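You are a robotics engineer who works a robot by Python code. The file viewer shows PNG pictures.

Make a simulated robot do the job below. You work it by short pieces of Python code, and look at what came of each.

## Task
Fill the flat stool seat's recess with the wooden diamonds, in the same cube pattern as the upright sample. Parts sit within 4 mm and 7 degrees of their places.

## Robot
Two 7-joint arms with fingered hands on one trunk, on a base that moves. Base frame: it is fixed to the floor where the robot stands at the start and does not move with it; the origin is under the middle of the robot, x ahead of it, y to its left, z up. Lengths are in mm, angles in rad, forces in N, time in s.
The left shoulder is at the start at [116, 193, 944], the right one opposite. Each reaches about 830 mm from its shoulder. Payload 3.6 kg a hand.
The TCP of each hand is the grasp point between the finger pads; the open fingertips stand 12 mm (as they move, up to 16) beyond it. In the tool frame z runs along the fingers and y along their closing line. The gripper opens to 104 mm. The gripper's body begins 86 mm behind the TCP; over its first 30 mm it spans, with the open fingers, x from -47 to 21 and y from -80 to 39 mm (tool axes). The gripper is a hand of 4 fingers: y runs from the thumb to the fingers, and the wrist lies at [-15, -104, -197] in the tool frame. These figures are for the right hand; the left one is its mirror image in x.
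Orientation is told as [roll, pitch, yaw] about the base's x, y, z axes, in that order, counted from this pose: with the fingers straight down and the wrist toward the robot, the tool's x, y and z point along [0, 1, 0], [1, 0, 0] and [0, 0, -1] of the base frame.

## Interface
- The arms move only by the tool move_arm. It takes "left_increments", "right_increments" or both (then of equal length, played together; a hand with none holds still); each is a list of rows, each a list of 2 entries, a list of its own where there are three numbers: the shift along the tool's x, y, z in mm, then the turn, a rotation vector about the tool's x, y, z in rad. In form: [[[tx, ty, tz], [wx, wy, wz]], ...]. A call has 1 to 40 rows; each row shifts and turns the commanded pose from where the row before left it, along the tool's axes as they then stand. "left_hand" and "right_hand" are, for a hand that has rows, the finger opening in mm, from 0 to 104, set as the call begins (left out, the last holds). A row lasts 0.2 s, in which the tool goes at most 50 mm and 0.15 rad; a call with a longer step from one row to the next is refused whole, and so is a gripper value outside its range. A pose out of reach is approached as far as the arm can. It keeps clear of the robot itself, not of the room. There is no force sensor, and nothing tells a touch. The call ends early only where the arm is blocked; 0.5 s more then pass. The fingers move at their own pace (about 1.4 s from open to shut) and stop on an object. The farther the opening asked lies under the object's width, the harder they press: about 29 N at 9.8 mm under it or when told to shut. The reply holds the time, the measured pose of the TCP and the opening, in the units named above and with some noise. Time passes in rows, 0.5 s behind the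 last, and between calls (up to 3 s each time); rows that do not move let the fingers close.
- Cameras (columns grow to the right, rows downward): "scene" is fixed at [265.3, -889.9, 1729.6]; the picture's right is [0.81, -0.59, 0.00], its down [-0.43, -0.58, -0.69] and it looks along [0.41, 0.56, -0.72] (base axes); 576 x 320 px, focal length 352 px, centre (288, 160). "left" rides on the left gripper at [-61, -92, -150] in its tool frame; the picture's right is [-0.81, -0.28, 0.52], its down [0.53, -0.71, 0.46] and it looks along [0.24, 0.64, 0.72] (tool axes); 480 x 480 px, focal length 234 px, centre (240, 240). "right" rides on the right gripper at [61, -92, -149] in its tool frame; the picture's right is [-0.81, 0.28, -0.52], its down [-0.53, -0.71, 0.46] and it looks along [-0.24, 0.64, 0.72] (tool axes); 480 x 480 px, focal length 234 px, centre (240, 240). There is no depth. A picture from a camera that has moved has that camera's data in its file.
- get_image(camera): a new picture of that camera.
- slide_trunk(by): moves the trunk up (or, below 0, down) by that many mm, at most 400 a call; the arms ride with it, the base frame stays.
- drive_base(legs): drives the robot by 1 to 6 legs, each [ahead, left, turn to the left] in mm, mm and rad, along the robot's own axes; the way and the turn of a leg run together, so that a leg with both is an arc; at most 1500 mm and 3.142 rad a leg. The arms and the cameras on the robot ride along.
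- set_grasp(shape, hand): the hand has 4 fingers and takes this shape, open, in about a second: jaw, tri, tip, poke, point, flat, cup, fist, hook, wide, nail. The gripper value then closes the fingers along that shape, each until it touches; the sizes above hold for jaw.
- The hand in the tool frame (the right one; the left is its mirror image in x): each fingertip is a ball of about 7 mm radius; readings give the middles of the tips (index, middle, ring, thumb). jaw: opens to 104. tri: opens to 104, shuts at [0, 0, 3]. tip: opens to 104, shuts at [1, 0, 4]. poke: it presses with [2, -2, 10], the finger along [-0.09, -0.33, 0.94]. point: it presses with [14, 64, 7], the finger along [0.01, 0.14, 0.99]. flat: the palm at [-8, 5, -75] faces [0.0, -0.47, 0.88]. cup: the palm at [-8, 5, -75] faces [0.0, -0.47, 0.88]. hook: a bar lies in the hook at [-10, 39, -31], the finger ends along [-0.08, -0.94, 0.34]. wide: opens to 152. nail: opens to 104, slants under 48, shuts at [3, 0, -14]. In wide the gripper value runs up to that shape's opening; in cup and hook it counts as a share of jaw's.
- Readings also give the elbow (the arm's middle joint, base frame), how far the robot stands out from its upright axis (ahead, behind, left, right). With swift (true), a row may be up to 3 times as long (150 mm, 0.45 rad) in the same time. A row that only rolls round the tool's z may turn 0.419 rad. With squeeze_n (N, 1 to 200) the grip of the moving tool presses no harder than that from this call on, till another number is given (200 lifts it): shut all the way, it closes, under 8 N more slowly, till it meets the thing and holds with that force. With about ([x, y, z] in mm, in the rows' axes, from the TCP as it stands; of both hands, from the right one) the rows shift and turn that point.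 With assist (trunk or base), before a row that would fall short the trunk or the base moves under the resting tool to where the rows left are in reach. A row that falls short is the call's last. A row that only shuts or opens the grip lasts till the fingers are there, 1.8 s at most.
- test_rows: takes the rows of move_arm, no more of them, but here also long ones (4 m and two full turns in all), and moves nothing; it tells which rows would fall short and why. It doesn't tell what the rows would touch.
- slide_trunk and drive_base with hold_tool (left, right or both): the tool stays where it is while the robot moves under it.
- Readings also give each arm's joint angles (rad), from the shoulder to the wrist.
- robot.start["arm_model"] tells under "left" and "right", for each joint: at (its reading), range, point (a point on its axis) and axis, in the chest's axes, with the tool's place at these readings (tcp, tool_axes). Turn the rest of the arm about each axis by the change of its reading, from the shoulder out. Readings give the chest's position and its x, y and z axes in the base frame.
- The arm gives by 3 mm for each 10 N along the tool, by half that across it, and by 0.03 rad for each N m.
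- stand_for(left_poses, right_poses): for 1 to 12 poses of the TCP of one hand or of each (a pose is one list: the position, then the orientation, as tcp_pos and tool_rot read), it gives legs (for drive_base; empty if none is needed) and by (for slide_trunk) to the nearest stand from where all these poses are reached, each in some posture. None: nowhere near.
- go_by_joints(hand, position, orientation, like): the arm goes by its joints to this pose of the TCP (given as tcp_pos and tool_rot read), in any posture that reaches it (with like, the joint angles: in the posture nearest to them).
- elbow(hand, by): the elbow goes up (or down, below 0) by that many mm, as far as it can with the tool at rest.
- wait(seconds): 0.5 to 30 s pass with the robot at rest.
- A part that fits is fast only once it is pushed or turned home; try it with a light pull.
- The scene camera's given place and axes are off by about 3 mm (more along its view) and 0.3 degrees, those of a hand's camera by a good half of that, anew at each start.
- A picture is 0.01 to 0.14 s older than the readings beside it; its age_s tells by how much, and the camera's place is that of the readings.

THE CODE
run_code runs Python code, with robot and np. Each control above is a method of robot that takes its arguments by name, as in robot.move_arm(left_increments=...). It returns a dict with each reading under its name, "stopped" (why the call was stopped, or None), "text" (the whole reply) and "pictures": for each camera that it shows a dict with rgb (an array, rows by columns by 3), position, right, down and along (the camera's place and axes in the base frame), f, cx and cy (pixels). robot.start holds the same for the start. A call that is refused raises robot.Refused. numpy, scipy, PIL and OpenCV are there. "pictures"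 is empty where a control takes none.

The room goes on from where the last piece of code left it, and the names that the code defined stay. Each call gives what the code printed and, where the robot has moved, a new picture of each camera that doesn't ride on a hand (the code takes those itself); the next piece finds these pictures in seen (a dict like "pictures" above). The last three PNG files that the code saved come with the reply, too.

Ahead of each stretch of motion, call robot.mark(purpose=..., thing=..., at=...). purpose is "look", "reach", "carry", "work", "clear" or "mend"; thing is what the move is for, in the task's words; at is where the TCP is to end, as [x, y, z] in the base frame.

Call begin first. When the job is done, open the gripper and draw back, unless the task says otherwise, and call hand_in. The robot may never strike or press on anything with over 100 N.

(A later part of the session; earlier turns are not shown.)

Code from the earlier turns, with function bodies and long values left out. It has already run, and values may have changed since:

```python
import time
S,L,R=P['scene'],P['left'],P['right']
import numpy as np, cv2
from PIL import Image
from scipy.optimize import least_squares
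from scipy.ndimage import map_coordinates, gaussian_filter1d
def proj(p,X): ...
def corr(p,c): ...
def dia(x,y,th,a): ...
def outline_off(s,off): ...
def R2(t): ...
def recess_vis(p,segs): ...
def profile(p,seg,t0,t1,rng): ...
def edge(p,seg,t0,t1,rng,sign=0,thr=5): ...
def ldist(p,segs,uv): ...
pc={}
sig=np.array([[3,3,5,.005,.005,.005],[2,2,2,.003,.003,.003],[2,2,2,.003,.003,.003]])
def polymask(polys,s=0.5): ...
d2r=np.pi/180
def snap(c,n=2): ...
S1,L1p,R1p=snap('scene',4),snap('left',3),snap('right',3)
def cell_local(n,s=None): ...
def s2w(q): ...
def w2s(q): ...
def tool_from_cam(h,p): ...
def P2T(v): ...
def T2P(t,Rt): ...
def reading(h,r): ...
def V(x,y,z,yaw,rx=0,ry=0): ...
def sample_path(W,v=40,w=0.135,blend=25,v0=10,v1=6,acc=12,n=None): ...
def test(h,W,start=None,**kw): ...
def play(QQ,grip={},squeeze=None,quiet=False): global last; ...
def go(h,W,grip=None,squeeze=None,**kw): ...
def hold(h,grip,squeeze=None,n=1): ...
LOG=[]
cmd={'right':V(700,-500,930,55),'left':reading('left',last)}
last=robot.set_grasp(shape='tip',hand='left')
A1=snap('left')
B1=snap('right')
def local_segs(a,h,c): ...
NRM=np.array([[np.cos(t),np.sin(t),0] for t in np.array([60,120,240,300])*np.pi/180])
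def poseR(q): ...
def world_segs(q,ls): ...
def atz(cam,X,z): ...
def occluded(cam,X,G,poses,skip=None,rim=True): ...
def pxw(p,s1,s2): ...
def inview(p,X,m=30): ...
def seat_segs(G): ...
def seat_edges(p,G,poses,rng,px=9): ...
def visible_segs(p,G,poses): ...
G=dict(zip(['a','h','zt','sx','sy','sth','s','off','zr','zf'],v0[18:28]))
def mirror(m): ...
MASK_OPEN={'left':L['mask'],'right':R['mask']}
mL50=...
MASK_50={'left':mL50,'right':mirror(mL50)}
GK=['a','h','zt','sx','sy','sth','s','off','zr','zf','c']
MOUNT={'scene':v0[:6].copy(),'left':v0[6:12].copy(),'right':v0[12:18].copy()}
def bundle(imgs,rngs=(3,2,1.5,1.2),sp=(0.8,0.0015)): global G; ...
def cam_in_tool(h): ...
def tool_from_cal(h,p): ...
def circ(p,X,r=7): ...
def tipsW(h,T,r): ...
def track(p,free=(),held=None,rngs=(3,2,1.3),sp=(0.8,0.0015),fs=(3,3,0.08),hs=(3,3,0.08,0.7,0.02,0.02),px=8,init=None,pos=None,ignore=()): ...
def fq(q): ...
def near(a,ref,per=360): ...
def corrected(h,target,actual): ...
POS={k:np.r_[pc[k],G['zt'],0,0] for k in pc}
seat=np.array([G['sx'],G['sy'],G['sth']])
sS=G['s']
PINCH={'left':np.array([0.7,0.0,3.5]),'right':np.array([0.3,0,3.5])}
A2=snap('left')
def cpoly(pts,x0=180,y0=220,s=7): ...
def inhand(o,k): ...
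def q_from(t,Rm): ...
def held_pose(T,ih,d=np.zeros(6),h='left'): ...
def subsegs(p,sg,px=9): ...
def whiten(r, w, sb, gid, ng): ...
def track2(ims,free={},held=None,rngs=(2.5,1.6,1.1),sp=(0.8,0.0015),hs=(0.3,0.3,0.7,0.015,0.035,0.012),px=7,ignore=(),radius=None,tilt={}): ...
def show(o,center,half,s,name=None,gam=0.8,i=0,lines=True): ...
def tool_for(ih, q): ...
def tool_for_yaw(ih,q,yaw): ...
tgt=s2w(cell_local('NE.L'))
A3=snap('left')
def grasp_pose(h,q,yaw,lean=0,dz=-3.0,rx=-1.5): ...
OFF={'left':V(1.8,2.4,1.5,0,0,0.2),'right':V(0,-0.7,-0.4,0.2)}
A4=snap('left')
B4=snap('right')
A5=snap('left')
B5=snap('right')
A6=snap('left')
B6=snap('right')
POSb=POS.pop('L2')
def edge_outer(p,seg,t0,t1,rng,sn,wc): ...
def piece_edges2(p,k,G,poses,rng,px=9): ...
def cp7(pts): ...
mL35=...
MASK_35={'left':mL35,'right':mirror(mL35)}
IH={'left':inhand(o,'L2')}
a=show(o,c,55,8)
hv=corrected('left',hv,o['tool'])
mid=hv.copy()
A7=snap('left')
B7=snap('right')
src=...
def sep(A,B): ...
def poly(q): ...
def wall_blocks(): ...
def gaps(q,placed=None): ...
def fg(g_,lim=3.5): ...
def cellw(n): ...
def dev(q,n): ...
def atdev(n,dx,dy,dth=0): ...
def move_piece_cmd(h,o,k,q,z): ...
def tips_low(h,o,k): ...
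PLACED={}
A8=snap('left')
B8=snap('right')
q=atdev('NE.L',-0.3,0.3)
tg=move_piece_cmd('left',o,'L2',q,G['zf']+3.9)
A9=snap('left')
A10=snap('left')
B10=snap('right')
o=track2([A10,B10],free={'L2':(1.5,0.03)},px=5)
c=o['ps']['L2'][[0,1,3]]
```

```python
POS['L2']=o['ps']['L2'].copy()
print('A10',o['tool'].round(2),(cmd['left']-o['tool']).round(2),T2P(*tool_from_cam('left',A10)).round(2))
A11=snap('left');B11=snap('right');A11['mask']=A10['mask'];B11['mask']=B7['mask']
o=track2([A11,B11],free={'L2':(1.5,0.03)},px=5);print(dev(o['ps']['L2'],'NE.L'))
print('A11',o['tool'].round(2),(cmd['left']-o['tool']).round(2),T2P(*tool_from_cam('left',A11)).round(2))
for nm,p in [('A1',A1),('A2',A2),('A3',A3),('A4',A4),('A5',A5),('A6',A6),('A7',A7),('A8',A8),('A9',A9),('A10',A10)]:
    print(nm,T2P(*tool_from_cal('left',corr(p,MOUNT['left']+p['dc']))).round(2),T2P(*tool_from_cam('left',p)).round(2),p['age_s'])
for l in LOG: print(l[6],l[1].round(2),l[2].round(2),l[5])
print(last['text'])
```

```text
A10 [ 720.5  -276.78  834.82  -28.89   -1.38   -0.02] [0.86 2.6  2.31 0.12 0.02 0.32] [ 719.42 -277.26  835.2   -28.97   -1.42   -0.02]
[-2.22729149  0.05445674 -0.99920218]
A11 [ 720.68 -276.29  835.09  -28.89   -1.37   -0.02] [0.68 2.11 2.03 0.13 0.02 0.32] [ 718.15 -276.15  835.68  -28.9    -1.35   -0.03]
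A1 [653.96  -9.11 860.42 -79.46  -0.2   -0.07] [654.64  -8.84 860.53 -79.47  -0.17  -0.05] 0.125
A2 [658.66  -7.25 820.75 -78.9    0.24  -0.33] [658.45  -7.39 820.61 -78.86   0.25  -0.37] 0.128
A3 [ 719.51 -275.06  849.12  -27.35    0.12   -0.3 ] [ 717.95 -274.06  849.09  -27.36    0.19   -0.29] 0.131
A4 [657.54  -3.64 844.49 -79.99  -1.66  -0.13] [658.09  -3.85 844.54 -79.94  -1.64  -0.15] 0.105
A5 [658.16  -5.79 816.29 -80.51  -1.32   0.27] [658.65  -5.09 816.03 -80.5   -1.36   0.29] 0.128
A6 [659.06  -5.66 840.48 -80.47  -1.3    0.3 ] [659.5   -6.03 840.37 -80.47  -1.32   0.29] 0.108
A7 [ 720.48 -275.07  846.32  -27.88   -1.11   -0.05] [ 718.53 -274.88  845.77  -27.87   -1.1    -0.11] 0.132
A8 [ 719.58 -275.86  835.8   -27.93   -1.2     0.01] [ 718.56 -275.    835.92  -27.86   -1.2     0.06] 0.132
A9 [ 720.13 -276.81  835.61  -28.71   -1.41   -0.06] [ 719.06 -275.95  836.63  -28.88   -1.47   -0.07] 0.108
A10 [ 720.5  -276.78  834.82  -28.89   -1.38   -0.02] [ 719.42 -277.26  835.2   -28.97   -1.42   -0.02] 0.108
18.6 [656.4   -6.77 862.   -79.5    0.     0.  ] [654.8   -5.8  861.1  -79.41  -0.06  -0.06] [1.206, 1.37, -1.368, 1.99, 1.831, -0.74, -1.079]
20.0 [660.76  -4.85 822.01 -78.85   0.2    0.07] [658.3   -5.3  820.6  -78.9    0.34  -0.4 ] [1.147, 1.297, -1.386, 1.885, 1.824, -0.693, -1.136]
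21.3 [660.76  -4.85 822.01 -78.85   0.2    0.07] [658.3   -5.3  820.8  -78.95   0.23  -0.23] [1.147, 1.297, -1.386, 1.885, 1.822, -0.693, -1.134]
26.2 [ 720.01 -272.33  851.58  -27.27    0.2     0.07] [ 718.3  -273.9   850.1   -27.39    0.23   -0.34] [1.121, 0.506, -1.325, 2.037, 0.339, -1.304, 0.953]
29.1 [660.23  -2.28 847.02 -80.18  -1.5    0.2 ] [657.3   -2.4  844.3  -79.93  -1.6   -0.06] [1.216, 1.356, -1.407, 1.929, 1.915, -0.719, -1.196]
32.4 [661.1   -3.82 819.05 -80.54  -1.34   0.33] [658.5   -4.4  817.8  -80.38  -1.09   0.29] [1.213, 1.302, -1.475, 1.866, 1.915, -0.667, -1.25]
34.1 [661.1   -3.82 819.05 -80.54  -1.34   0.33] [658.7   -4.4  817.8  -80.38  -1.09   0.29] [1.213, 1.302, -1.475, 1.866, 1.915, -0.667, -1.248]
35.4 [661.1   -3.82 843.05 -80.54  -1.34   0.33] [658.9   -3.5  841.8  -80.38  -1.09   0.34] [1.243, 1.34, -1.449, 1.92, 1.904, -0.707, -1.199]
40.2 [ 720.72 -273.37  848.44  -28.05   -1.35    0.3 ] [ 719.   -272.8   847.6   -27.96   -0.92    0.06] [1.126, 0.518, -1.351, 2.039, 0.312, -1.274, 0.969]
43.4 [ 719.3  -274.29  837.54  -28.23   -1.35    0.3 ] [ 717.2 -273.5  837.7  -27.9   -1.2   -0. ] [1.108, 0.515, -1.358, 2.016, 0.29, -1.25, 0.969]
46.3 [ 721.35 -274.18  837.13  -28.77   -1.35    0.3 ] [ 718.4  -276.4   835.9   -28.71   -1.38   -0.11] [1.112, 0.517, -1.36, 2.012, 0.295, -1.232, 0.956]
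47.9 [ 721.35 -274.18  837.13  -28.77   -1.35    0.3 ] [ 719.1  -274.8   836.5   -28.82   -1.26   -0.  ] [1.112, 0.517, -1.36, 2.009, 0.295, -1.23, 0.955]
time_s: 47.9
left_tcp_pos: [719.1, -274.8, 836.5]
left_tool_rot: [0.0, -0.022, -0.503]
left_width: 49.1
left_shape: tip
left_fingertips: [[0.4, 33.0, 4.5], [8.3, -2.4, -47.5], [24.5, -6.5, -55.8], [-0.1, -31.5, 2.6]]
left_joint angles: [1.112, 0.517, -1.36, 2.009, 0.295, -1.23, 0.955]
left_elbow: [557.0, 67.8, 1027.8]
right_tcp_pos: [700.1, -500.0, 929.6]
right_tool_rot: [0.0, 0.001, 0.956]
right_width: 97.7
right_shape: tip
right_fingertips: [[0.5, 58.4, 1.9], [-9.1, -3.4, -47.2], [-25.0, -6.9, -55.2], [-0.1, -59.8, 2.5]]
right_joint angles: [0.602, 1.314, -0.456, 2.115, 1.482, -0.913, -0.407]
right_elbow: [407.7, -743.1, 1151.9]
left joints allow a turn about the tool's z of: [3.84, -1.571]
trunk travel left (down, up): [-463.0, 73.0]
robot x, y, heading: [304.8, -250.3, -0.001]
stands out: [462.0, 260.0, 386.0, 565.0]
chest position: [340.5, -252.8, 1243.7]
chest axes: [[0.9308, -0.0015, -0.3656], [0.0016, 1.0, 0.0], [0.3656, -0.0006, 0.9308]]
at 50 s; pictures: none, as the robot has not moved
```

```python
src=r'''
def hand_spheres(h,T,w=50,elbow=None):
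    y=w/2+7;Sx=[]
    def chain(pts):
        for a,b in zip(pts[:-1],pts[1:]):
            a,b=np.array(a,float),np.array(b,float);n=int(np.linalg.norm((b-a)[:3])/(0.5*a[3]))+1
            Sx.extend(a+(b-a)*t for t in np.linspace(0,1,n+1))
    chain([(0,y,3.5,7.5),(2,y+9,-12,10),(4,y*0.6+30,-40,11),(7,30,-95,15)])
    chain([(0,-y,2.5,8),(0,-y-3,-18,12),(2,-y*0.5-22,-60,19),(0,-45,-100,24)])
    chain([(-9,-2,-46,9),(-10,28,-42,12),(-12,30,-90,15)]);chain([(-25,-7,-54,9),(-29,24,-48,12),(-32,25,-90,15)])
    chain([(-13,8,-108,33),(-13,-30,-128,36),(-13,-65,-158,40),(-15,-104,-197,52)]);Sx.append(np.array([61,-92,-149,27.]))
    Sx=np.array(Sx)
    if h=='left': Sx[:,0]*=-1
    Sx[:,:3]=Sx[:,:3]@T[1].T+T[0]
    if elbow is not None:
        wr=Sx[-2,:3];Sx=np.r_[Sx,[np.r_[wr+(np.array(elbow)-wr)*t,55] for t in np.linspace(0.1,1,10)]]
    return Sx
def sphere_mask(p,Sx):
    m=np.zeros(p['rgb'].shape[:2],np.uint8)
    for s in Sx:
        d=s[:3]-p['position']
        if d@p['along']<s[3]+15: continue
        uv=proj(p,np.array([c[0] for c in circ(p,s[:3],s[3])]))
        if np.abs(uv).max()<5000: cv2.fillPoly(m,[uv.astype(np.int32)],1)
    return m>0
def sbox(X,lo,hi):
    d=np.maximum(np.array(lo)-X,X-np.array(hi));return np.linalg.norm(np.maximum(d,0),axis=-1)+np.minimum(d.max(-1),0)
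SN=np.array([-0.924,-0.03,0.3815]);SN/=np.linalg.norm(SN);SC=np.array([906.5,-230.9,982.6])
def sdisc(X,r,d0,d1):
    dep=-(X-SC)@SN;rad=np.linalg.norm(X-SC+dep[:,None]*SN,axis=1);d=np.stack([rad-r,np.maximum(d0-dep,dep-d1)],1)
    return np.linalg.norm(np.maximum(d,0),axis=1)+np.minimum(d.max(1),0)
OBST={'disc':lambda X:np.minimum(sdisc(X,149,7,33),sdisc(X,113,0,10)),'board':lambda X:sbox(X,(815,-366,790),(840,-104,862)),
 'stand':lambda X:np.minimum(sbox(X,(820,-366,790),(1010,-100,816)),sbox(X,(900,-300,790),(1010,-160,1000))),
 'wall':lambda X:1002-0.032*(X[:,1]+240)-X[:,0],'bar':lambda X:sbox(X,(630,65,790),(700,470,840)),
 'block':lambda X:sbox(X,(752,258,790),(828,450,885)),'drivers':lambda X:sbox(X,(760,290,790),(830,430,1075)),'tray':lambda X:sbox(X,(850,197,790),(975,425,842))}
def clearance(h,Q,w=50,other=None):
    best={}
    for i,v in enumerate(Q):
        Sx=hand_spheres(h,P2T(v),w)
        for k,f in OBST.items(): best[k]=min(best.get(k,1e9),(f(Sx[:,:3])-Sx[:,3]).min())
        if other is not None:
            O=hand_spheres('left' if h=='right' else 'right',P2T(other[min(i,len(other)-1)]),50)
            best['hand']=min(best.get('hand',1e9),(np.linalg.norm(Sx[:,None,:3]-O[None,:,:3],axis=2)-Sx[:,None,3]-O[None,:,3]).min())
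    return {k:round(float(v)) for k,v in best.items() if v<60}
def OTH(h): return 'left' if h=='right' else 'right'
def own_mask(h):
    w=last[h+'_width']
    return MASK_35[h] if w<40 else (MASK_50[h]|(MASK_35[h] if w<47 else False)) if w<70 else MASK_OPEN[h]
def look(h,both=True):
    ims=[]
    for c in ([h,OTH(h)] if both else [h]):
        p=snap(c);o_=OTH(c);cc=corr(p,MOUNT[c])
        p['mask']=own_mask(c)|sphere_mask(cc,hand_spheres(o_,P2T(reading(o_,last)),last[o_+'_width'],last[o_+'_elbow']))
        p['POS']={k:q.copy() for k,q in POS.items()};p['cmd']=cmd[c].copy();ims.append(p);ALLIM.append(p)
    return ims
'''
open('col.py','w').write(src);exec(src)
ALLIM=[]
ims=look('left');a=ims[1]['rgb'].copy();a[ims[1]['mask']]=(a[ims[1]['mask']]*0.6+[0,60,0]).astype(np.uint8)
Image.fromarray(a).resize((960,960)).save('a.png')
# recalibrate with the new close pictures
for p in (A4,): p['gone']=['L2']
for p in (A3,A7,A11,B11): p['gone']=['L2']
A3['mask']=mL35|mL50
pm=polymask([[(430,490),(590,490),(580,640),(420,700)]]);A7['mask']=mL35|pm
imgs=[S,L,R,L1p,R1p,B1,A1,A3,A4,A7]
cams,poses,M=bundle(imgs,rngs=(1.5,1.2))
```

```text
1345 0.25 {'a': np.float64(41.123), 'h': np.float64(16.595), 'zt': np.float64(801.048), 'sx': np.float64(633.62), 'sy': np.float64(-240.738), 'sth': np.float64(0.03), 's': np.float64(42.075), 'off': np.float64(0.069), 'zr': np.float64(824.869), 'zf': np.float64(816.507), 'c': np.float64(0.998)}
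1358 0.25 {'a': np.float64(41.121), 'h': np.float64(16.652), 'zt': np.float64(801.03), 'sx': np.float64(633.605), 'sy': np.float64(-240.748), 'sth': np.float64(0.03), 's': np.float64(42.081), 'off': np.float64(0.068), 'zr': np.float64(824.861), 'zf': np.float64(816.501), 'c': np.float64(1.045)}
scene [-1.804   0.9979 -0.0385  0.0006 -0.0016  0.0005]
left [ 0.2564 -1.5627  1.7934  0.0012 -0.0015  0.001 ]
right [ 1.3483 -0.8033  0.2762  0.0027  0.0021  0.0028]
scene 86 [-0.  0. -0.  0. -0.  0.]
left 113 [ 0.0908  0.728  -0.4409 -0.0002  0.0014 -0.0001]
right 78 [ 0.8174 -0.1623  0.2147  0.0007  0.0009  0.001 ]
left 80 [-0.2561  0.0219  0.8992 -0.0007 -0.0018  0.0011]
right 76 [ 0.0785 -0.1604 -0.0561  0.0006  0.      0.    ]
right 233 [-0.4557  0.0604 -0.0685  0.0001  0.0002  0.0005]
left 164 [ 0.6125 -0.2772 -0.0985  0.0003  0.0002 -0.0011]
left 200 [ 0.083  -0.5689  0.3767  0.0008 -0.0004 -0.0004]
left 140 [ 0.4874  0.0527 -0.4186  0.0004  0.0002  0.0003]
left 188 [-0.9338 -0.4668  0.2677  0.     -0.0003  0.0006]
at 52 s; pictures: a.png
```

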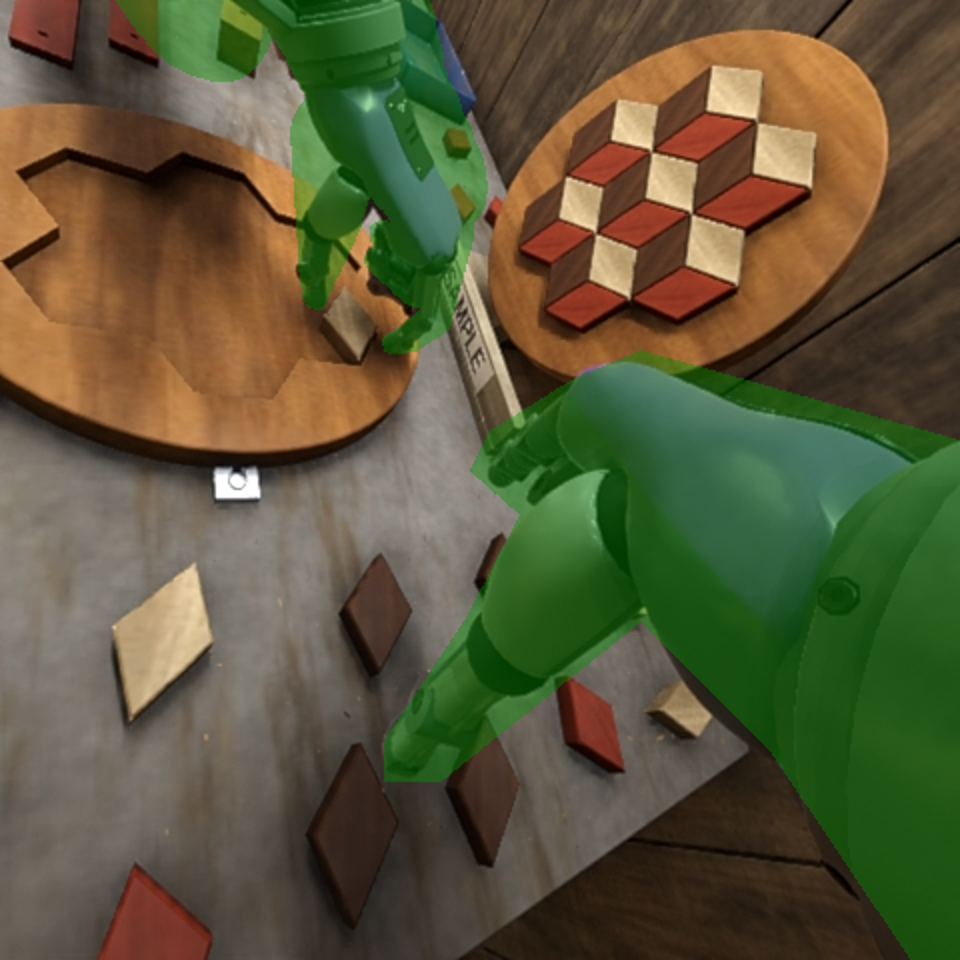

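```python
src=r'''
def bundle2(imgs,rngs=(1.6,1.1),sp={'left':(0.9,0.0012),'right':(0.6,0.001),'scene':(1e-3,1e-6)}):
    """imgs carry p['state']={piece:key}; STATE[key]=(x,y,th,level)"""
    global G
    cn=['scene','left','right'];keys=sorted({k for p in imgs for k in p['state'].values()})
    v=np.r_[[G[k] for k in GK],np.ravel([MOUNT[c] for c in cn]),np.ravel([p.get('dc',np.zeros(6)) for p in imgs]),np.ravel([STATE[k][:3] for k in keys])]
    n0=len(GK);n1=n0+18;n2=n1+6*len(imgs);vq=v[n2:].copy()
    sd=np.array([[sp[p['cam']][0]]*3+[sp[p['cam']][1]]*3 for p in imgs])
    def un(v):
        g=dict(zip(GK,v[:n0]));mt=v[n0:n1].reshape(3,6);dc=v[n1:n2].reshape(-1,6);Q=v[n2:].reshape(-1,3)
        return g,[corr(p,mt[cn.index(p['cam'])]+dc[i]) for i,p in enumerate(imgs)],{k:np.r_[Q[i],g[STATE[k][3]]] for i,k in enumerate(keys)},mt,dc
    for rng in rngs:
        g,cams,poses,mt,dc=un(v);M=[]
        for ci,p in enumerate(cams):
            ps={k:poses[k] for k in imgs[ci]['state'].values()};ps.update(imgs[ci].get('extra',{}))
            for k in imgs[ci]['state'].values(): M+=[(ci,keys.index(k)*20+m[0],*m[1:]) for m in piece_edges2(p,k,g,ps,rng,8)]
            M+=[(ci,len(keys)*20+m[0],*m[1:],0.18) for m in seat_edges(p,g,ps,rng,8)]
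        M=np.array(M);idx=M[:,1].astype(int);sel=[M[:,0]==ci for ci in range(len(imgs))]
        u,first,gid=np.unique(M[:,0]*10000+M[:,1],return_index=True,return_inverse=True);sb=M[first,5]
        def res(v):
            g,cams,poses,mt,dc=un(v);ls=local_segs(g['a'],g['h'],g['c']);A=np.concatenate([world_segs(poses[k],ls) for k in keys]+[seat_segs(g)]);r=np.zeros(len(M))
            for ci,k in enumerate(sel): r[k]=ldist(cams[ci],A[idx[k]],M[k,2:4])
            return np.r_[whiten(r,M[:,4],sb,gid,len(u)),(mt/(sig*[[1],[0.7],[0.7]])).ravel(),(dc/sd).ravel(),g['off']/1,(g['c']-1.1)/0.3,(v[n2:]-vq)/np.tile([5,5,0.1],len(keys))]
        o=least_squares(res,v,x_scale='jac',max_nfev=10);v=o.x
    print(len(M),np.median(np.abs(o.fun)).round(2),{k:round(float(x),3) for k,x in zip(GK,v[:n0])})
    G,cams,poses,mt,dc=un(v)
    for i,c in enumerate(cn): MOUNT[c]=mt[i].copy();print(c,mt[i].round(4))
    for i,p in enumerate(imgs): p['dc']=dc[i].copy()
    print('dc rms',dc.std(0).round(4))
    for k in keys: STATE[k]=[*poses[k][:3],STATE[k][3]]
    return cams,poses,M
'''
open('bun2.py','w').write(src);exec(src)
STATE={k:[*pc[k],'zt'] for k in pc};STATE['L2b']=[658.69,-5.64,39.64*d2r,'zt'];STATE['L2c']=[*POS['L2'][:3],'zf']
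base={k:k for k in pc}
for p in [S,L,R,L1p,R1p,B1,A1]: p['state']=dict(base)
for p in [A3,A4,B4]: p['state']=dict(base,L2='L2b')
for p in ims: p['state']=dict(base,L2='L2c')
imgs=[S,L,R,L1p,R1p,B1,A1,A3,A4]+ims
t=time.time();cams,poses,M=bundle2(imgs);print(time.time()-t)
def adopt():
    global seat,sS
    seat=np.array([G['sx'],G['sy'],G['sth']]);sS=G['s']
    for k in POS: POS[k][3]=G['zf'] if k in PLACED else G['zt']
for k in pc:
    if k!='L2': POS[k][:3]=STATE[k][:3]
POS['L2'][:3]=STATE['L2c'][:3];adopt();print(dev(POS['L2'],'NE.L'))
PINCH['right']=np.array([0.3,-1.0,3.5]);PINCH['left']=np.array([0.0,-1.5,3.6])
gp=grasp_pose('right',POS['R6'],51,dz=-3.3);print(gp)
WR=[gp+OFF['right']+V(-15,10,60,0),gp+OFF['right']+V(0,0,28,0)]
WL=[cmd['left']+V(0,0,45,0),V(700,30,900,-65)]
print(test('right',WR),test('left',WL,blend=30))
print(clearance('right',sample_path([cmd['right']]+WR),100),clearance('left',sample_path([cmd['left']]+WL,blend=30)))
```

```text
1759 0.16 {'a': 40.917, 'h': 17.295, 'zt': 801.121, 'sx': 633.658, 'sy': -240.588, 'sth': 0.03, 's': 42.061, 'off': 0.087, 'zr': 825.009, 'zf': 816.654, 'c': 1.556}
scene [-2.1258  0.5631 -1.539   0.0004 -0.0013 -0.0001]
left [ 0.0562 -1.2062  2.0604  0.0018 -0.0013  0.0005]
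right [ 1.2886 -0.8938  0.189   0.0031  0.0025  0.0031]
dc rms [0.4914 0.3645 0.5922 0.0004 0.0006 0.0005]
18.614194869995117
[-1.55381189  1.50961554 -0.84232579]
[ 849.1611972  -581.15746856  818.64030562   49.72549435   -1.5           0.        ]
(8, 'every row is in reach\nright fingertips at the last pose, as now bent (base frame): [[886.0, -538.0, 846.0], [853.0, -592.0, 893.0], [863.0, -605.0, 901.0], [811.0, -628.0, 843.0]]') (12, 'every row is in reach\nleft fingertips at the last pose, as now bent (base frame): [[711.0, 2.0, 895.0], [705.0, 36.0, 946.0], [718.0, 47.0, 954.0], [685.0, 58.0, 896.0]]')
{} {'board': 45, 'bar': 50}
at 54 s; pictures: scene
```

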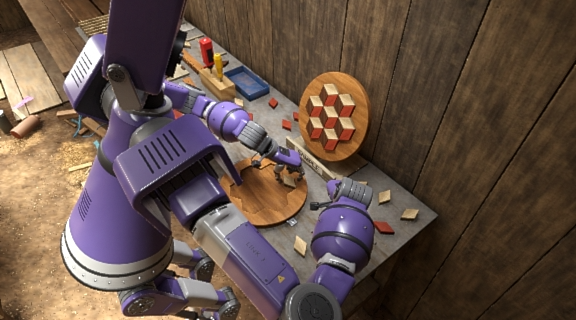

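```python
o=track2(ims,free={'L2':(2,0.03)},px=5);print(dev(o['ps']['L2'],'NE.L'),o['res']['L2'],o['res']['seat'],o['dc'].round(4))
c=o['ps']['L2'][[0,1,3]]
Image.fromarray(np.hstack([show(o,c,50,9),show(o,c,30,15,i=1)])).save('a.png')
def edge_report(cams,M,keys):
    ls=local_segs(G['a'],G['h'],G['c']);out={}
    A=np.concatenate([world_segs(np.r_[STATE[k][:3],G[STATE[k][3]]],ls) for k in keys]+[seat_segs(G)])
    for ci,c in enumerate(cams):
        m=M[M[:,0]==ci];idx=m[:,1].astype(int);r=ldist(c,A[idx],m[:,2:4])
        for i,rr in zip(idx,r):
            if i//20<len(keys):
                k=keys[i//20];cen=np.r_[STATE[k][:2],G[STATE[k][3]]+8];sn=-np.sign(ldist(c,A[i][None],proj(c,cen)[None])[0])
                e=i%20;ty='TUBV'[e//4]
                if ty=='U': ty='Unear' if (poseR(np.r_[STATE[k][:3],0])@NRM[e%4])@(c['position']-A[i].mean(0))>0 else 'Ufar'
                out.setdefault((k[0],ty),[]).append(rr*sn)
            else:
                e=i-20*len(keys);f,_=recess_vis(c,seat_segs(G));out.setdefault(('seat','bot' if e>=18 else 'topvis' if f[e] else 'tophid'),[]).append(rr)
    for k in sorted(out): print(k,len(out[k]),np.median(out[k]).round(2),np.std(out[k]).round(2))
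keys=sorted({k for p in imgs for k in p['state'].values()});edge_report(cams,M,keys)
oo=dict(cams=cams,Mall=M,ps={k:np.r_[STATE[k][:3],G['zt'],0,0] for k in pc})
Image.fromarray(np.hstack([show(oo,np.r_[pc['R3'][:2],808],45,10,i=6),show(oo,np.r_[pc['D3'][:2],808],45,10,i=7)])).save('b.png')
```

```text
[-2.31265322  0.17563883 -1.01673453] 0.24850322871616393 0.09520231926947571 [-1.0619 -0.1951  1.1054  0.0003  0.0001 -0.0002 -0.1682  0.1298  0.0762  0.0002 -0.0003  0.0002]
('D', 'B') 117 0.03 0.15
('D', 'T') 45 -0.03 0.2
('D', 'Ufar') 101 0.02 0.15
('D', 'Unear') 156 -0.12 0.58
('D', 'V') 40 0.05 0.16
('L', 'B') 80 0.07 0.4
('L', 'T') 35 0.12 0.15
('L', 'Ufar') 112 -0.01 0.19
('L', 'Unear') 129 -0.08 0.29
('L', 'V') 30 0.2 0.33
('R', 'B') 100 -0.09 0.13
('R', 'T') 52 -0.07 0.11
('R', 'Ufar') 64 -0.08 0.12
('R', 'Unear') 141 -0.01 0.37
('R', 'V') 23 0.08 0.15
('seat', 'bot') 182 -0.0 0.11
('seat', 'tophid') 157 -0.01 0.21
('seat', 'topvis') 195 -0.0 0.1
at 54 s; pictures: a.png, b.png
```

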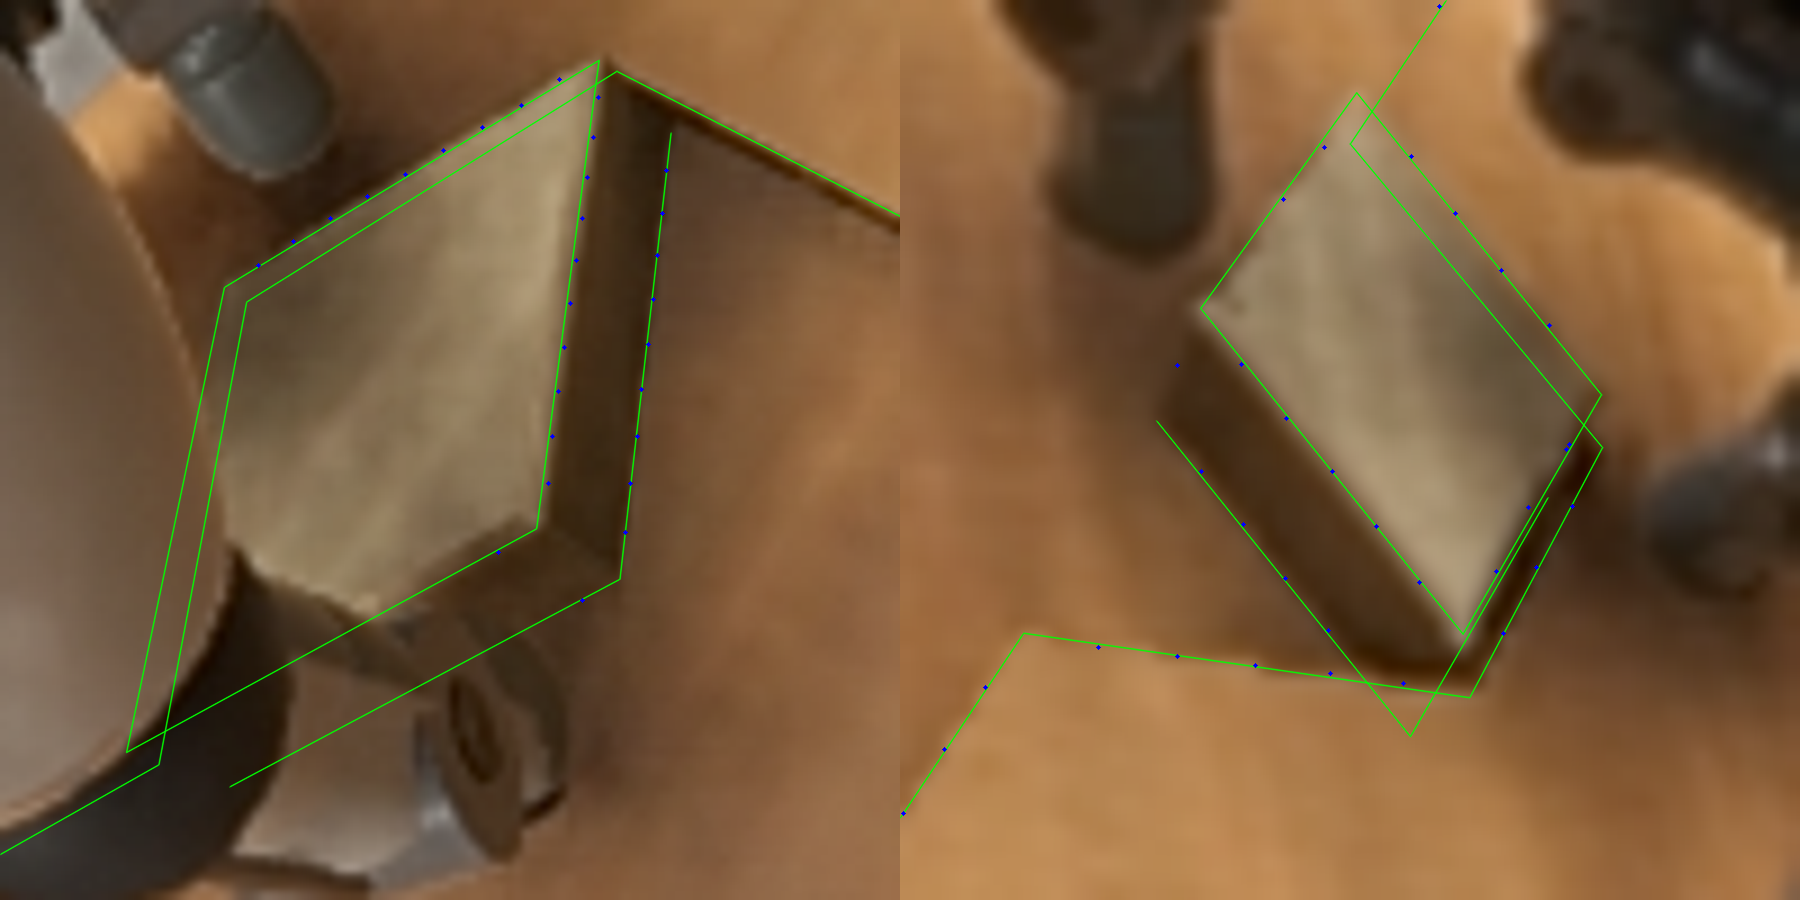

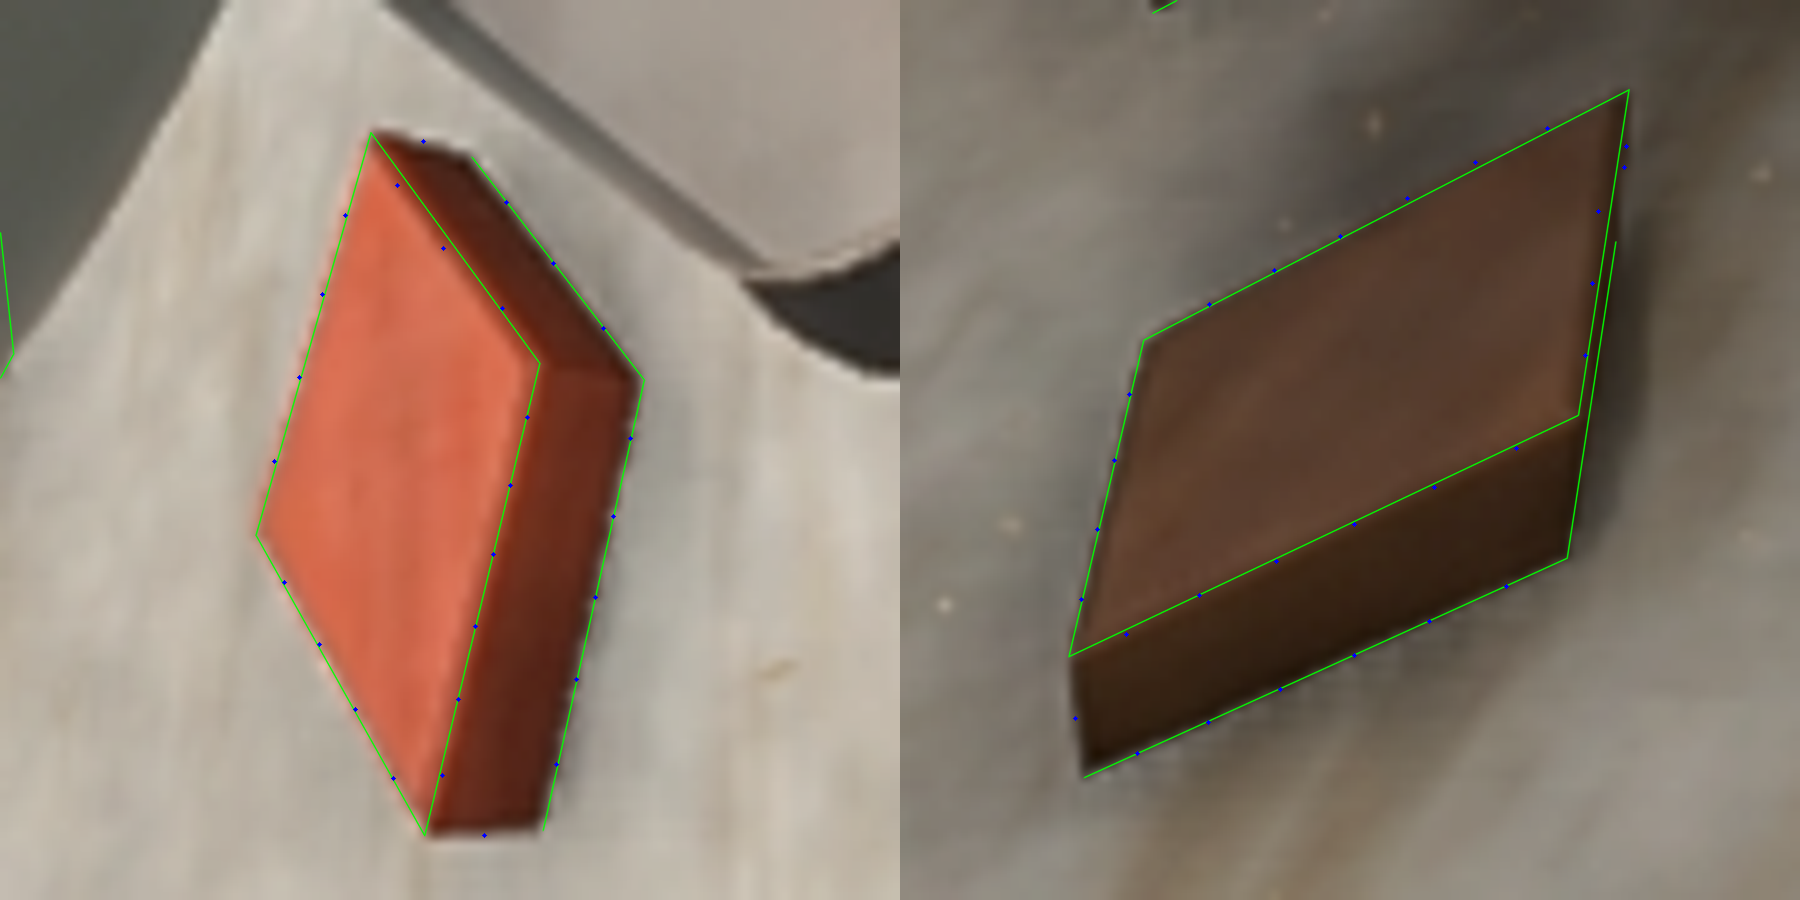

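```python
STATE['L2c'][:3]=o['ps']['L2'][:3]
exec(open('bun2.py').read().replace("sb=M[first,5]","sb=M[first,5];sb=np.where(sb>0.24,sb*2,sb)").replace("(g['c']-1.1)/0.3","(g['c']-1.5)/0.2").replace('max_nfev=10','max_nfev=25'))
cams,poses,M=bundle2(imgs,rngs=(1.8,1.3,1.1))
for k in pc:
    if k!='L2': POS[k][:3]=STATE[k][:3]
POS['L2'][:3]=STATE['L2c'][:3];adopt();print(dev(POS['L2'],'NE.L'))
def go2(WW,grip={},squeeze=None,delay={},**kw):
    QQ={h:sample_path([cmd[h]]+list(W),**kw) for h,W in WW.items()}
    for h,d in delay.items(): QQ[h]=np.r_[[QQ[h][0]]*d,QQ[h]]
    return play(QQ,grip,squeeze)
def grasp_pose(h,q,yaw,lean=0,zc=12.9,rx=-1.3):
    th=np.degrees(q[2]);yaw=min([near(th+60,yaw,180),near(th-60,yaw,180)],key=lambda y:abs(y-yaw))
    v=V(0,0,0,yaw,rx,lean);v[:3]=np.array([q[0],q[1],q[3]+zc])-P2T(v)[1]@PINCH[h];return v
gp=grasp_pose('right',POS['R6'],51)
WR=[gp+OFF['right']+V(-15,10,60,0),gp+OFF['right']+V(0,0,28,0)]
robot.mark(purpose='reach',thing='red wooden diamond',at=[float(x) for x in gp[:3]])
go2({'left':WL,'right':WR},{'right':50},blend=30)
ims=look('right');o=track2(ims,free={'R6':(2,0.05),'L2':(1,0.02)});print(o['tool'].round(2),(cmd['right']-o['tool']).round(2),fq(o['ps']['R6']),o['sd'],o['n']['R6'],dev(o['ps']['L2'],'NE.L'),o['dc'].round(4))
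show(o,o['ps']['R6'][[0,1,3]],80,5,'a.png');show(o,np.r_[seat[:2],825],110,4,'b.png',i=1);
```

```text
1769 0.15 {'a': 40.859, 'h': 17.447, 'zt': 800.986, 'sx': 633.632, 'sy': -240.525, 'sth': 0.03, 's': 42.078, 'off': 0.075, 'zr': 824.944, 'zf': 816.597, 'c': 1.664}
scene [-2.0514  0.6435 -1.7615  0.0004 -0.0013 -0.0002]
left [ 0.1212 -1.1573  2.0081  0.0017 -0.0014  0.0005]
right [ 1.3395 -0.9061  0.2091  0.003   0.0022  0.0031]
dc rms [0.5112 0.3629 0.5998 0.0004 0.0006 0.0004]
[-2.15380088 -0.26966446 -1.01779211]
left t=57.2 rows=12 cmd=[700.  30. 900. -65.   0.   0.] err=[-1.5 -0.4  0.9  0.3 -0.4 -0.1] w=46.6 tips=[-0.4, 30.1, 4.5],[-0.1, -31.5, 2.6] elb=[421.3, 244.8, 1196.5] q4=1.946
right t=57.2 rows=12 cmd=[ 849.2 -581.8  845.    49.9   -1.3    0. ] err=[-0.9  0.5  0.2  0.1 -0.1 -0.1] w=49.8 tips=[0.5, 32.1, 4.0],[-0.1, -33.4, 3.1] elb=[500.1, -665.4, 1069.2] q4=1.22
[ 849.13 -579.81  845.13   50.     -1.46   -0.09] [ 0.05 -1.98 -0.12 -0.11  0.16  0.09] (848.05,-581.39) th=109.84 z=800.99 {'R6': array([0.22761348, 0.2710134 , 0.00378417]), 'L2': array([0.23359594, 0.47449188, 0.00628696])} [25, 0] [-2.27756832 -0.68550323 -0.90302899] [ 0.4653 -1.3995  0.6542  0.0015  0.0006 -0.0004 -0.4343  0.3938  0.4521 -0.0011 -0.0005  0.    ]
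at 57 s; pictures: scene, a.png, b.png
```

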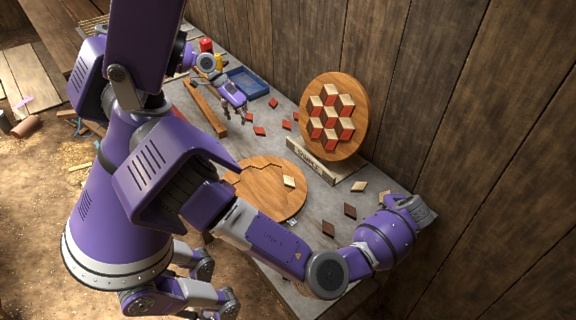

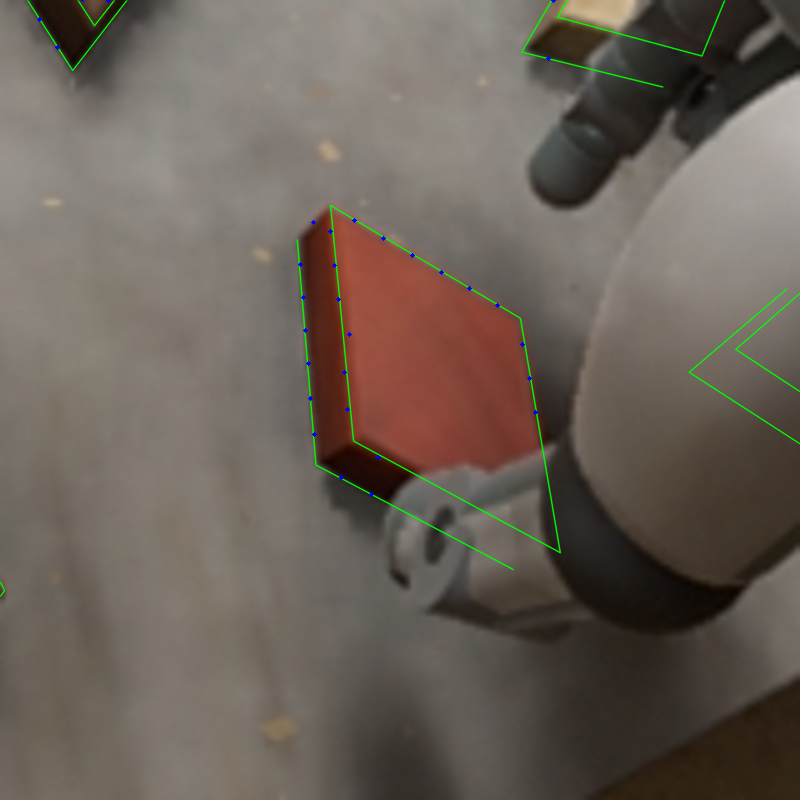

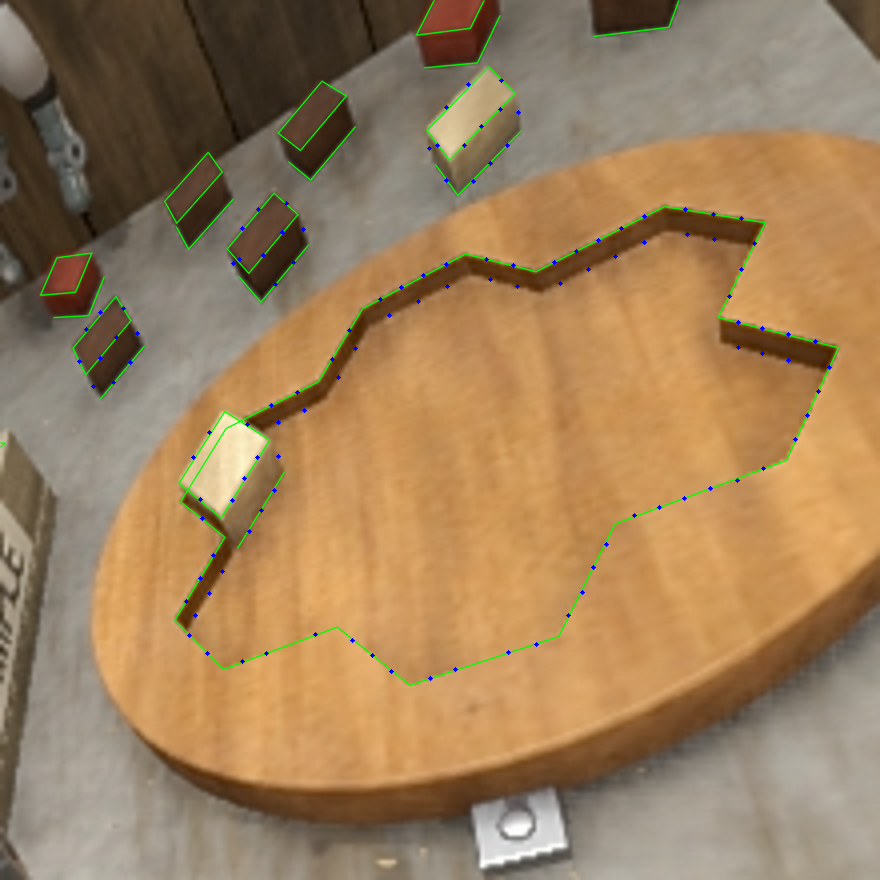

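```python
src=r'''
def upd(o,keys):
    for k in keys: POS[k]=o['ps'][k].copy()
def do_grasp(h,k,o,yaw,lean=0,zc=13.3,sq=5,both=True):
    upd(o,[k]);gp=grasp_pose(h,POS[k],yaw,lean,zc);tg=corrected(h,gp,o['tool'])
    go(h,[tg+V(0,0,14,0),tg],v=20,v1=3,acc=8,blend=8)
    hold(h,0,squeeze=sq)
    ims=look(h,both);o=track2(ims,free={k:(2,0.03)},px=5);IH[h]=inhand(o,k);HELD[h]=k
    print('grasp',k,'tool',o['tool'].round(2),'off',(cmd[h]-o['tool']).round(2),fq(o['ps'][k]),'moved',(o['ps'][k][:2]-POS[k][:2]).round(2),round(np.degrees(o['ps'][k][2]-POS[k][2]),2),'inhand',IH[h][0].round(2),'tips',[round(float(X[2]-G['zt']),1) for X in tipsW(h,o['T'],last)],o['n'][k],round(o['res'][k],2))
    upd(o,[k]);return o
'''
open('act.py','w').write(src);exec(src);HELD={}
o=do_grasp('right','R6',o,51)
show(o,o['ps']['R6'][[0,1,3]],60,7,'a.png');
```

```text
right t=58.2 rows=3 cmd=[ 848.9 -582.9  817.7   49.7   -1.1    0.1] err=[ 0.1  0.2 -0.7  0.3 -0.2 -0.2] w=49.8 tips=[0.5, 32.1, 4.0],[-0.1, -33.4, 3.1] elb=[502.9, -658.4, 1058.1] q4=1.133
right t=59.7 rows=1 cmd=[ 848.9 -582.9  817.7   49.7   -1.1    0.1] err=[ 0.1  0.1 -0.7  0.3 -0.2 -0.2] w=33.1 tips=[0.1, 22.3, 4.4],[0.3, -23.9, 2.5] elb=[505.2, -658.9, 1059.1] q4=1.133
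grasp R6 tool [ 849.26 -581.89  817.03   49.9    -1.45   -0.14] off [-0.33 -0.97  0.66 -0.18  0.31  0.23] (847.13,-582.96) th=109.39 z=800.99 moved [-0.92 -1.57] -0.45 inhand [ 0.98 -2.6  15.98] tips [12.2, 12.9] [27, 0] 0.34
at 60 s; pictures: scene, a.png
```

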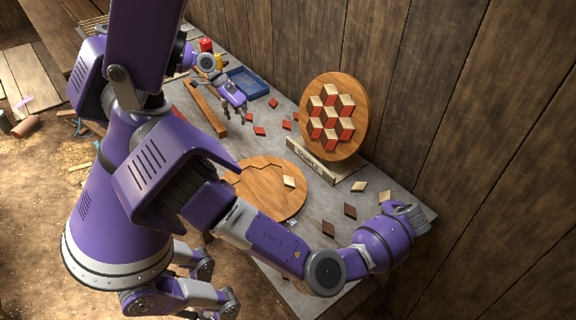

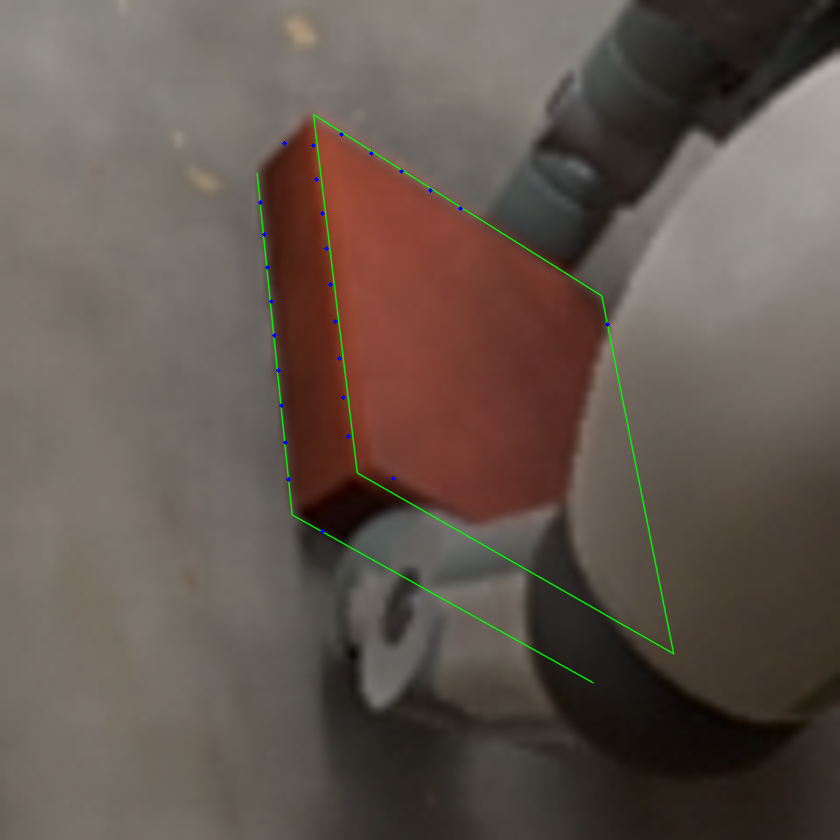

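```python
import matplotlib; matplotlib.use('Agg'); import matplotlib.pyplot as plt
og=o
fig,ax=plt.subplots(2,3,figsize=(18,10));ax=ax.ravel()
def prof_plot(a,c,q,title):
    sg=world_segs(q,local_segs(G['a'],G['h'],G['c']));Rm=poseR(q)
    i=max(range(4),key=lambda i:(Rm@NRM[i])@(c['position']-sg[8+i].mean(0))-200*(c['mask'][tuple(proj(c,sg[8+i].mean(0))[::-1].astype(int))]))
    c=dict(c);c['mask']=None
    for t0,t1 in [(0.15,0.35),(0.4,0.6),(0.65,0.85)]:
        zs=np.linspace(-6,28,200);pts=sg[8+i,0]+np.linspace(t0,t1,20)[:,None,None]*(sg[8+i,1]-sg[8+i,0])+zs[None,:,None]*np.array([0,0,1.])
        uv=proj(c,pts).astype(np.float32)-0.5;v=cv2.remap(c['rgb'].astype(np.float32),uv[...,0],uv[...,1],cv2.INTER_CUBIC).mean(0).mean(1)
        a.plot(zs,np.gradient(v,zs))
    a.set_title(title);a.set_xticks(range(-6,28,2));a.grid()
cc=lambda p:corr(p,MOUNT[p['cam']]+p['dc'])
prof_plot(ax[0],og['cam'],og['ps']['R6'],'R6 grasp')
prof_plot(ax[1],cc(A5),np.r_[658.15,-3.54,39.25*d2r,G['zt'],0,0],'A5')
prof_plot(ax[2],cc(A1),np.r_[STATE['L2'][:3],G['zt'],0,0],'A1 L2')
prof_plot(ax[3],cc(A1),np.r_[STATE['R3'][:3],G['zt'],0,0],'A1 R3')
prof_plot(ax[4],cc(A3),np.r_[STATE['D3'][:3],G['zt'],0,0],'A3 D3')
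prof_plot(ax[5],cc(imgs[-2]),np.r_[STATE['L2c'][:3],G['zf'],0,0],'placed')
plt.tight_layout();plt.savefig('a.png',dpi=80)
```

```text
Traceback (most recent call last):
  File "code41", line 2, in <module>
    import matplotlib; matplotlib.use('Agg'); import matplotlib.pyplot as plt
    ^^^^^^^^^^^^^^^^^
ModuleNotFoundError: No module named 'matplotlib'
at 60 s; pictures: none, as the robot has not moved
```

```python
og=o
def prof_peaks(c,q,title):
    sg=world_segs(q,local_segs(G['a'],G['h'],G['c']));Rm=poseR(q)
    i=max(range(4),key=lambda i:(Rm@NRM[i])@(c['position']-sg[8+i].mean(0))-200*(c['mask'][tuple(proj(c,sg[8+i].mean(0))[::-1].astype(int))]))
    d=c['position']-sg[4+i].mean(0);print(title,'tanphi',round((Rm@NRM[i])@d/d[2],2))
    for t0,t1 in [(0.15,0.45),(0.55,0.85)]:
        zs=np.linspace(-6,28,341);pts=sg[8+i,0]+np.linspace(t0,t1,20)[:,None,None]*(sg[8+i,1]-sg[8+i,0])+zs[None,:,None]*np.array([0,0,1.])
        uv=proj(c,pts).astype(np.float32)-0.5;v=cv2.remap(c['rgb'].astype(np.float32),uv[...,0],uv[...,1],cv2.INTER_CUBIC).mean(0)
        gq=gaussian_filter1d(v,5,axis=0,order=1)*10;n=np.linalg.norm(gq,axis=1)
        print('   ',[(round(zs[j],1),round(float(n[j]*np.sign(gq[j].sum())),1)) for j in range(1,340) if n[j]>n[j-1] and n[j]>=n[j+1] and n[j]>2.5])
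cc=lambda p:corr(p,MOUNT[p['cam']]+p['dc'])
np.set_printoptions(legacy='1.25')
prof_peaks(og['cam'],og['ps']['R6'],'R6 grasp')
prof_peaks(cc(A5),np.r_[658.15,-3.54,39.25*d2r,G['zt'],0,0],'A5')
prof_peaks(cc(A1),np.r_[STATE['L2'][:3],G['zt'],0,0],'A1 L2')
prof_peaks(cc(A1),np.r_[STATE['R3'][:3],G['zt'],0,0],'A1 R3')
prof_peaks(cc(A3),np.r_[STATE['D3'][:3],G['zt'],0,0],'A3 D3')
prof_peaks(cc(A3),np.r_[STATE['L3'][:3],G['zt'],0,0],'A3 L3')
prof_peaks(cc(A1),np.r_[STATE['L6'][:3],G['zt'],0,0],'A1 L6')
prof_peaks(cc(imgs[-2]),np.r_[STATE['L2c'][:3],G['zf'],0,0],'placed')
prof_peaks(cc(imgs[-1]),np.r_[STATE['L2c'][:3],G['zf'],0,0],'placed obs')
```

```text
R6 grasp tanphi 0.54
    [(0.2, -30.9), (4.0, 4.4), (9.4, 3.3), (14.9, 19.7), (21.0, -3.3), (25.0, 4.6)]
    [(0.1, -26.5), (3.6, 3.5), (9.2, 2.8), (14.9, 15.9), (18.7, 5.6)]
A5 tanphi 0.56
    [(-4.9, -2.6), (-2.5, -5.0), (0.2, 34.2), (2.8, -3.4), (15.3, 32.4), (19.0, -55.3), (21.6, 7.1), (27.1, -3.8)]
    [(-2.6, -6.0), (0.3, 23.6), (3.0, -4.0), (6.0, 2.7), (10.1, 5.3), (15.2, 45.3), (19.2, -10.0), (25.1, -15.9)]
A1 L2 tanphi 0.44
    [(-3.3, -5.8), (0.4, 22.5), (4.1, -3.7), (15.7, 36.8), (19.8, -44.4), (23.3, 5.7)]
    [(-3.5, -5.4), (0.1, 16.9), (4.6, 3.2), (7.6, 5.3), (15.0, 44.1), (19.5, -22.6), (27.0, -6.8)]
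A1 R3 tanphi 1.02
    [(-3.1, -17.7), (0.1, -58.7), (2.8, 5.2), (9.8, 3.9), (15.5, 36.2), (19.9, -7.7), (25.5, 9.9)]
    [(0.1, -64.8), (3.0, 7.9), (10.4, 3.6), (15.4, 34.1), (19.8, -5.5)]
A3 D3 tanphi 1.02
    [(-2.7, 2.6), (-0.1, -45.2), (2.5, 5.0), (15.3, 14.5), (18.9, -3.2)]
    [(0.0, -40.6), (2.5, 4.4), (15.3, 15.4)]
A3 L3 tanphi 1.18
    [(-0.9, -21.7), (2.0, 12.5), (4.3, -2.6), (8.6, 7.6), (11.5, 3.7), (15.7, 34.0), (27.2, -7.9)]
    [(-4.6, -5.4), (-0.4, -30.1), (2.3, 12.9), (8.7, 10.5), (15.3, 30.5), (17.3, 34.2), (20.6, -10.1), (26.1, -5.4)]
A1 L6 tanphi 2.19
    [(-5.0, -10.6), (-0.6, -28.3), (2.2, 10.9), (6.5, 5.1), (11.0, -2.7), (16.0, 38.5)]
    [(-0.4, -32.2), (2.5, 11.1), (8.0, 4.5), (16.5, 30.7), (20.4, -3.2), (25.3, -3.4)]
placed tanphi 0.54
    [(0.0, -21.0), (2.7, 3.0), (15.1, 37.2)]
    [(-0.1, -17.0), (9.5, 3.6), (15.0, 40.9), (18.3, 19.6), (24.6, -11.2), (26.7, -8.6)]
placed obs tanphi 0.88
    [(0.5, -17.9), (4.3, 2.5), (15.4, 32.5), (23.2, 2.6)]
    [(-4.9, -5.4), (0.6, -21.0), (5.2, 4.7), (15.5, 35.4), (21.6, -4.5), (27.0, -5.2)]
at 60 s; pictures: none, as the robot has not moved
```

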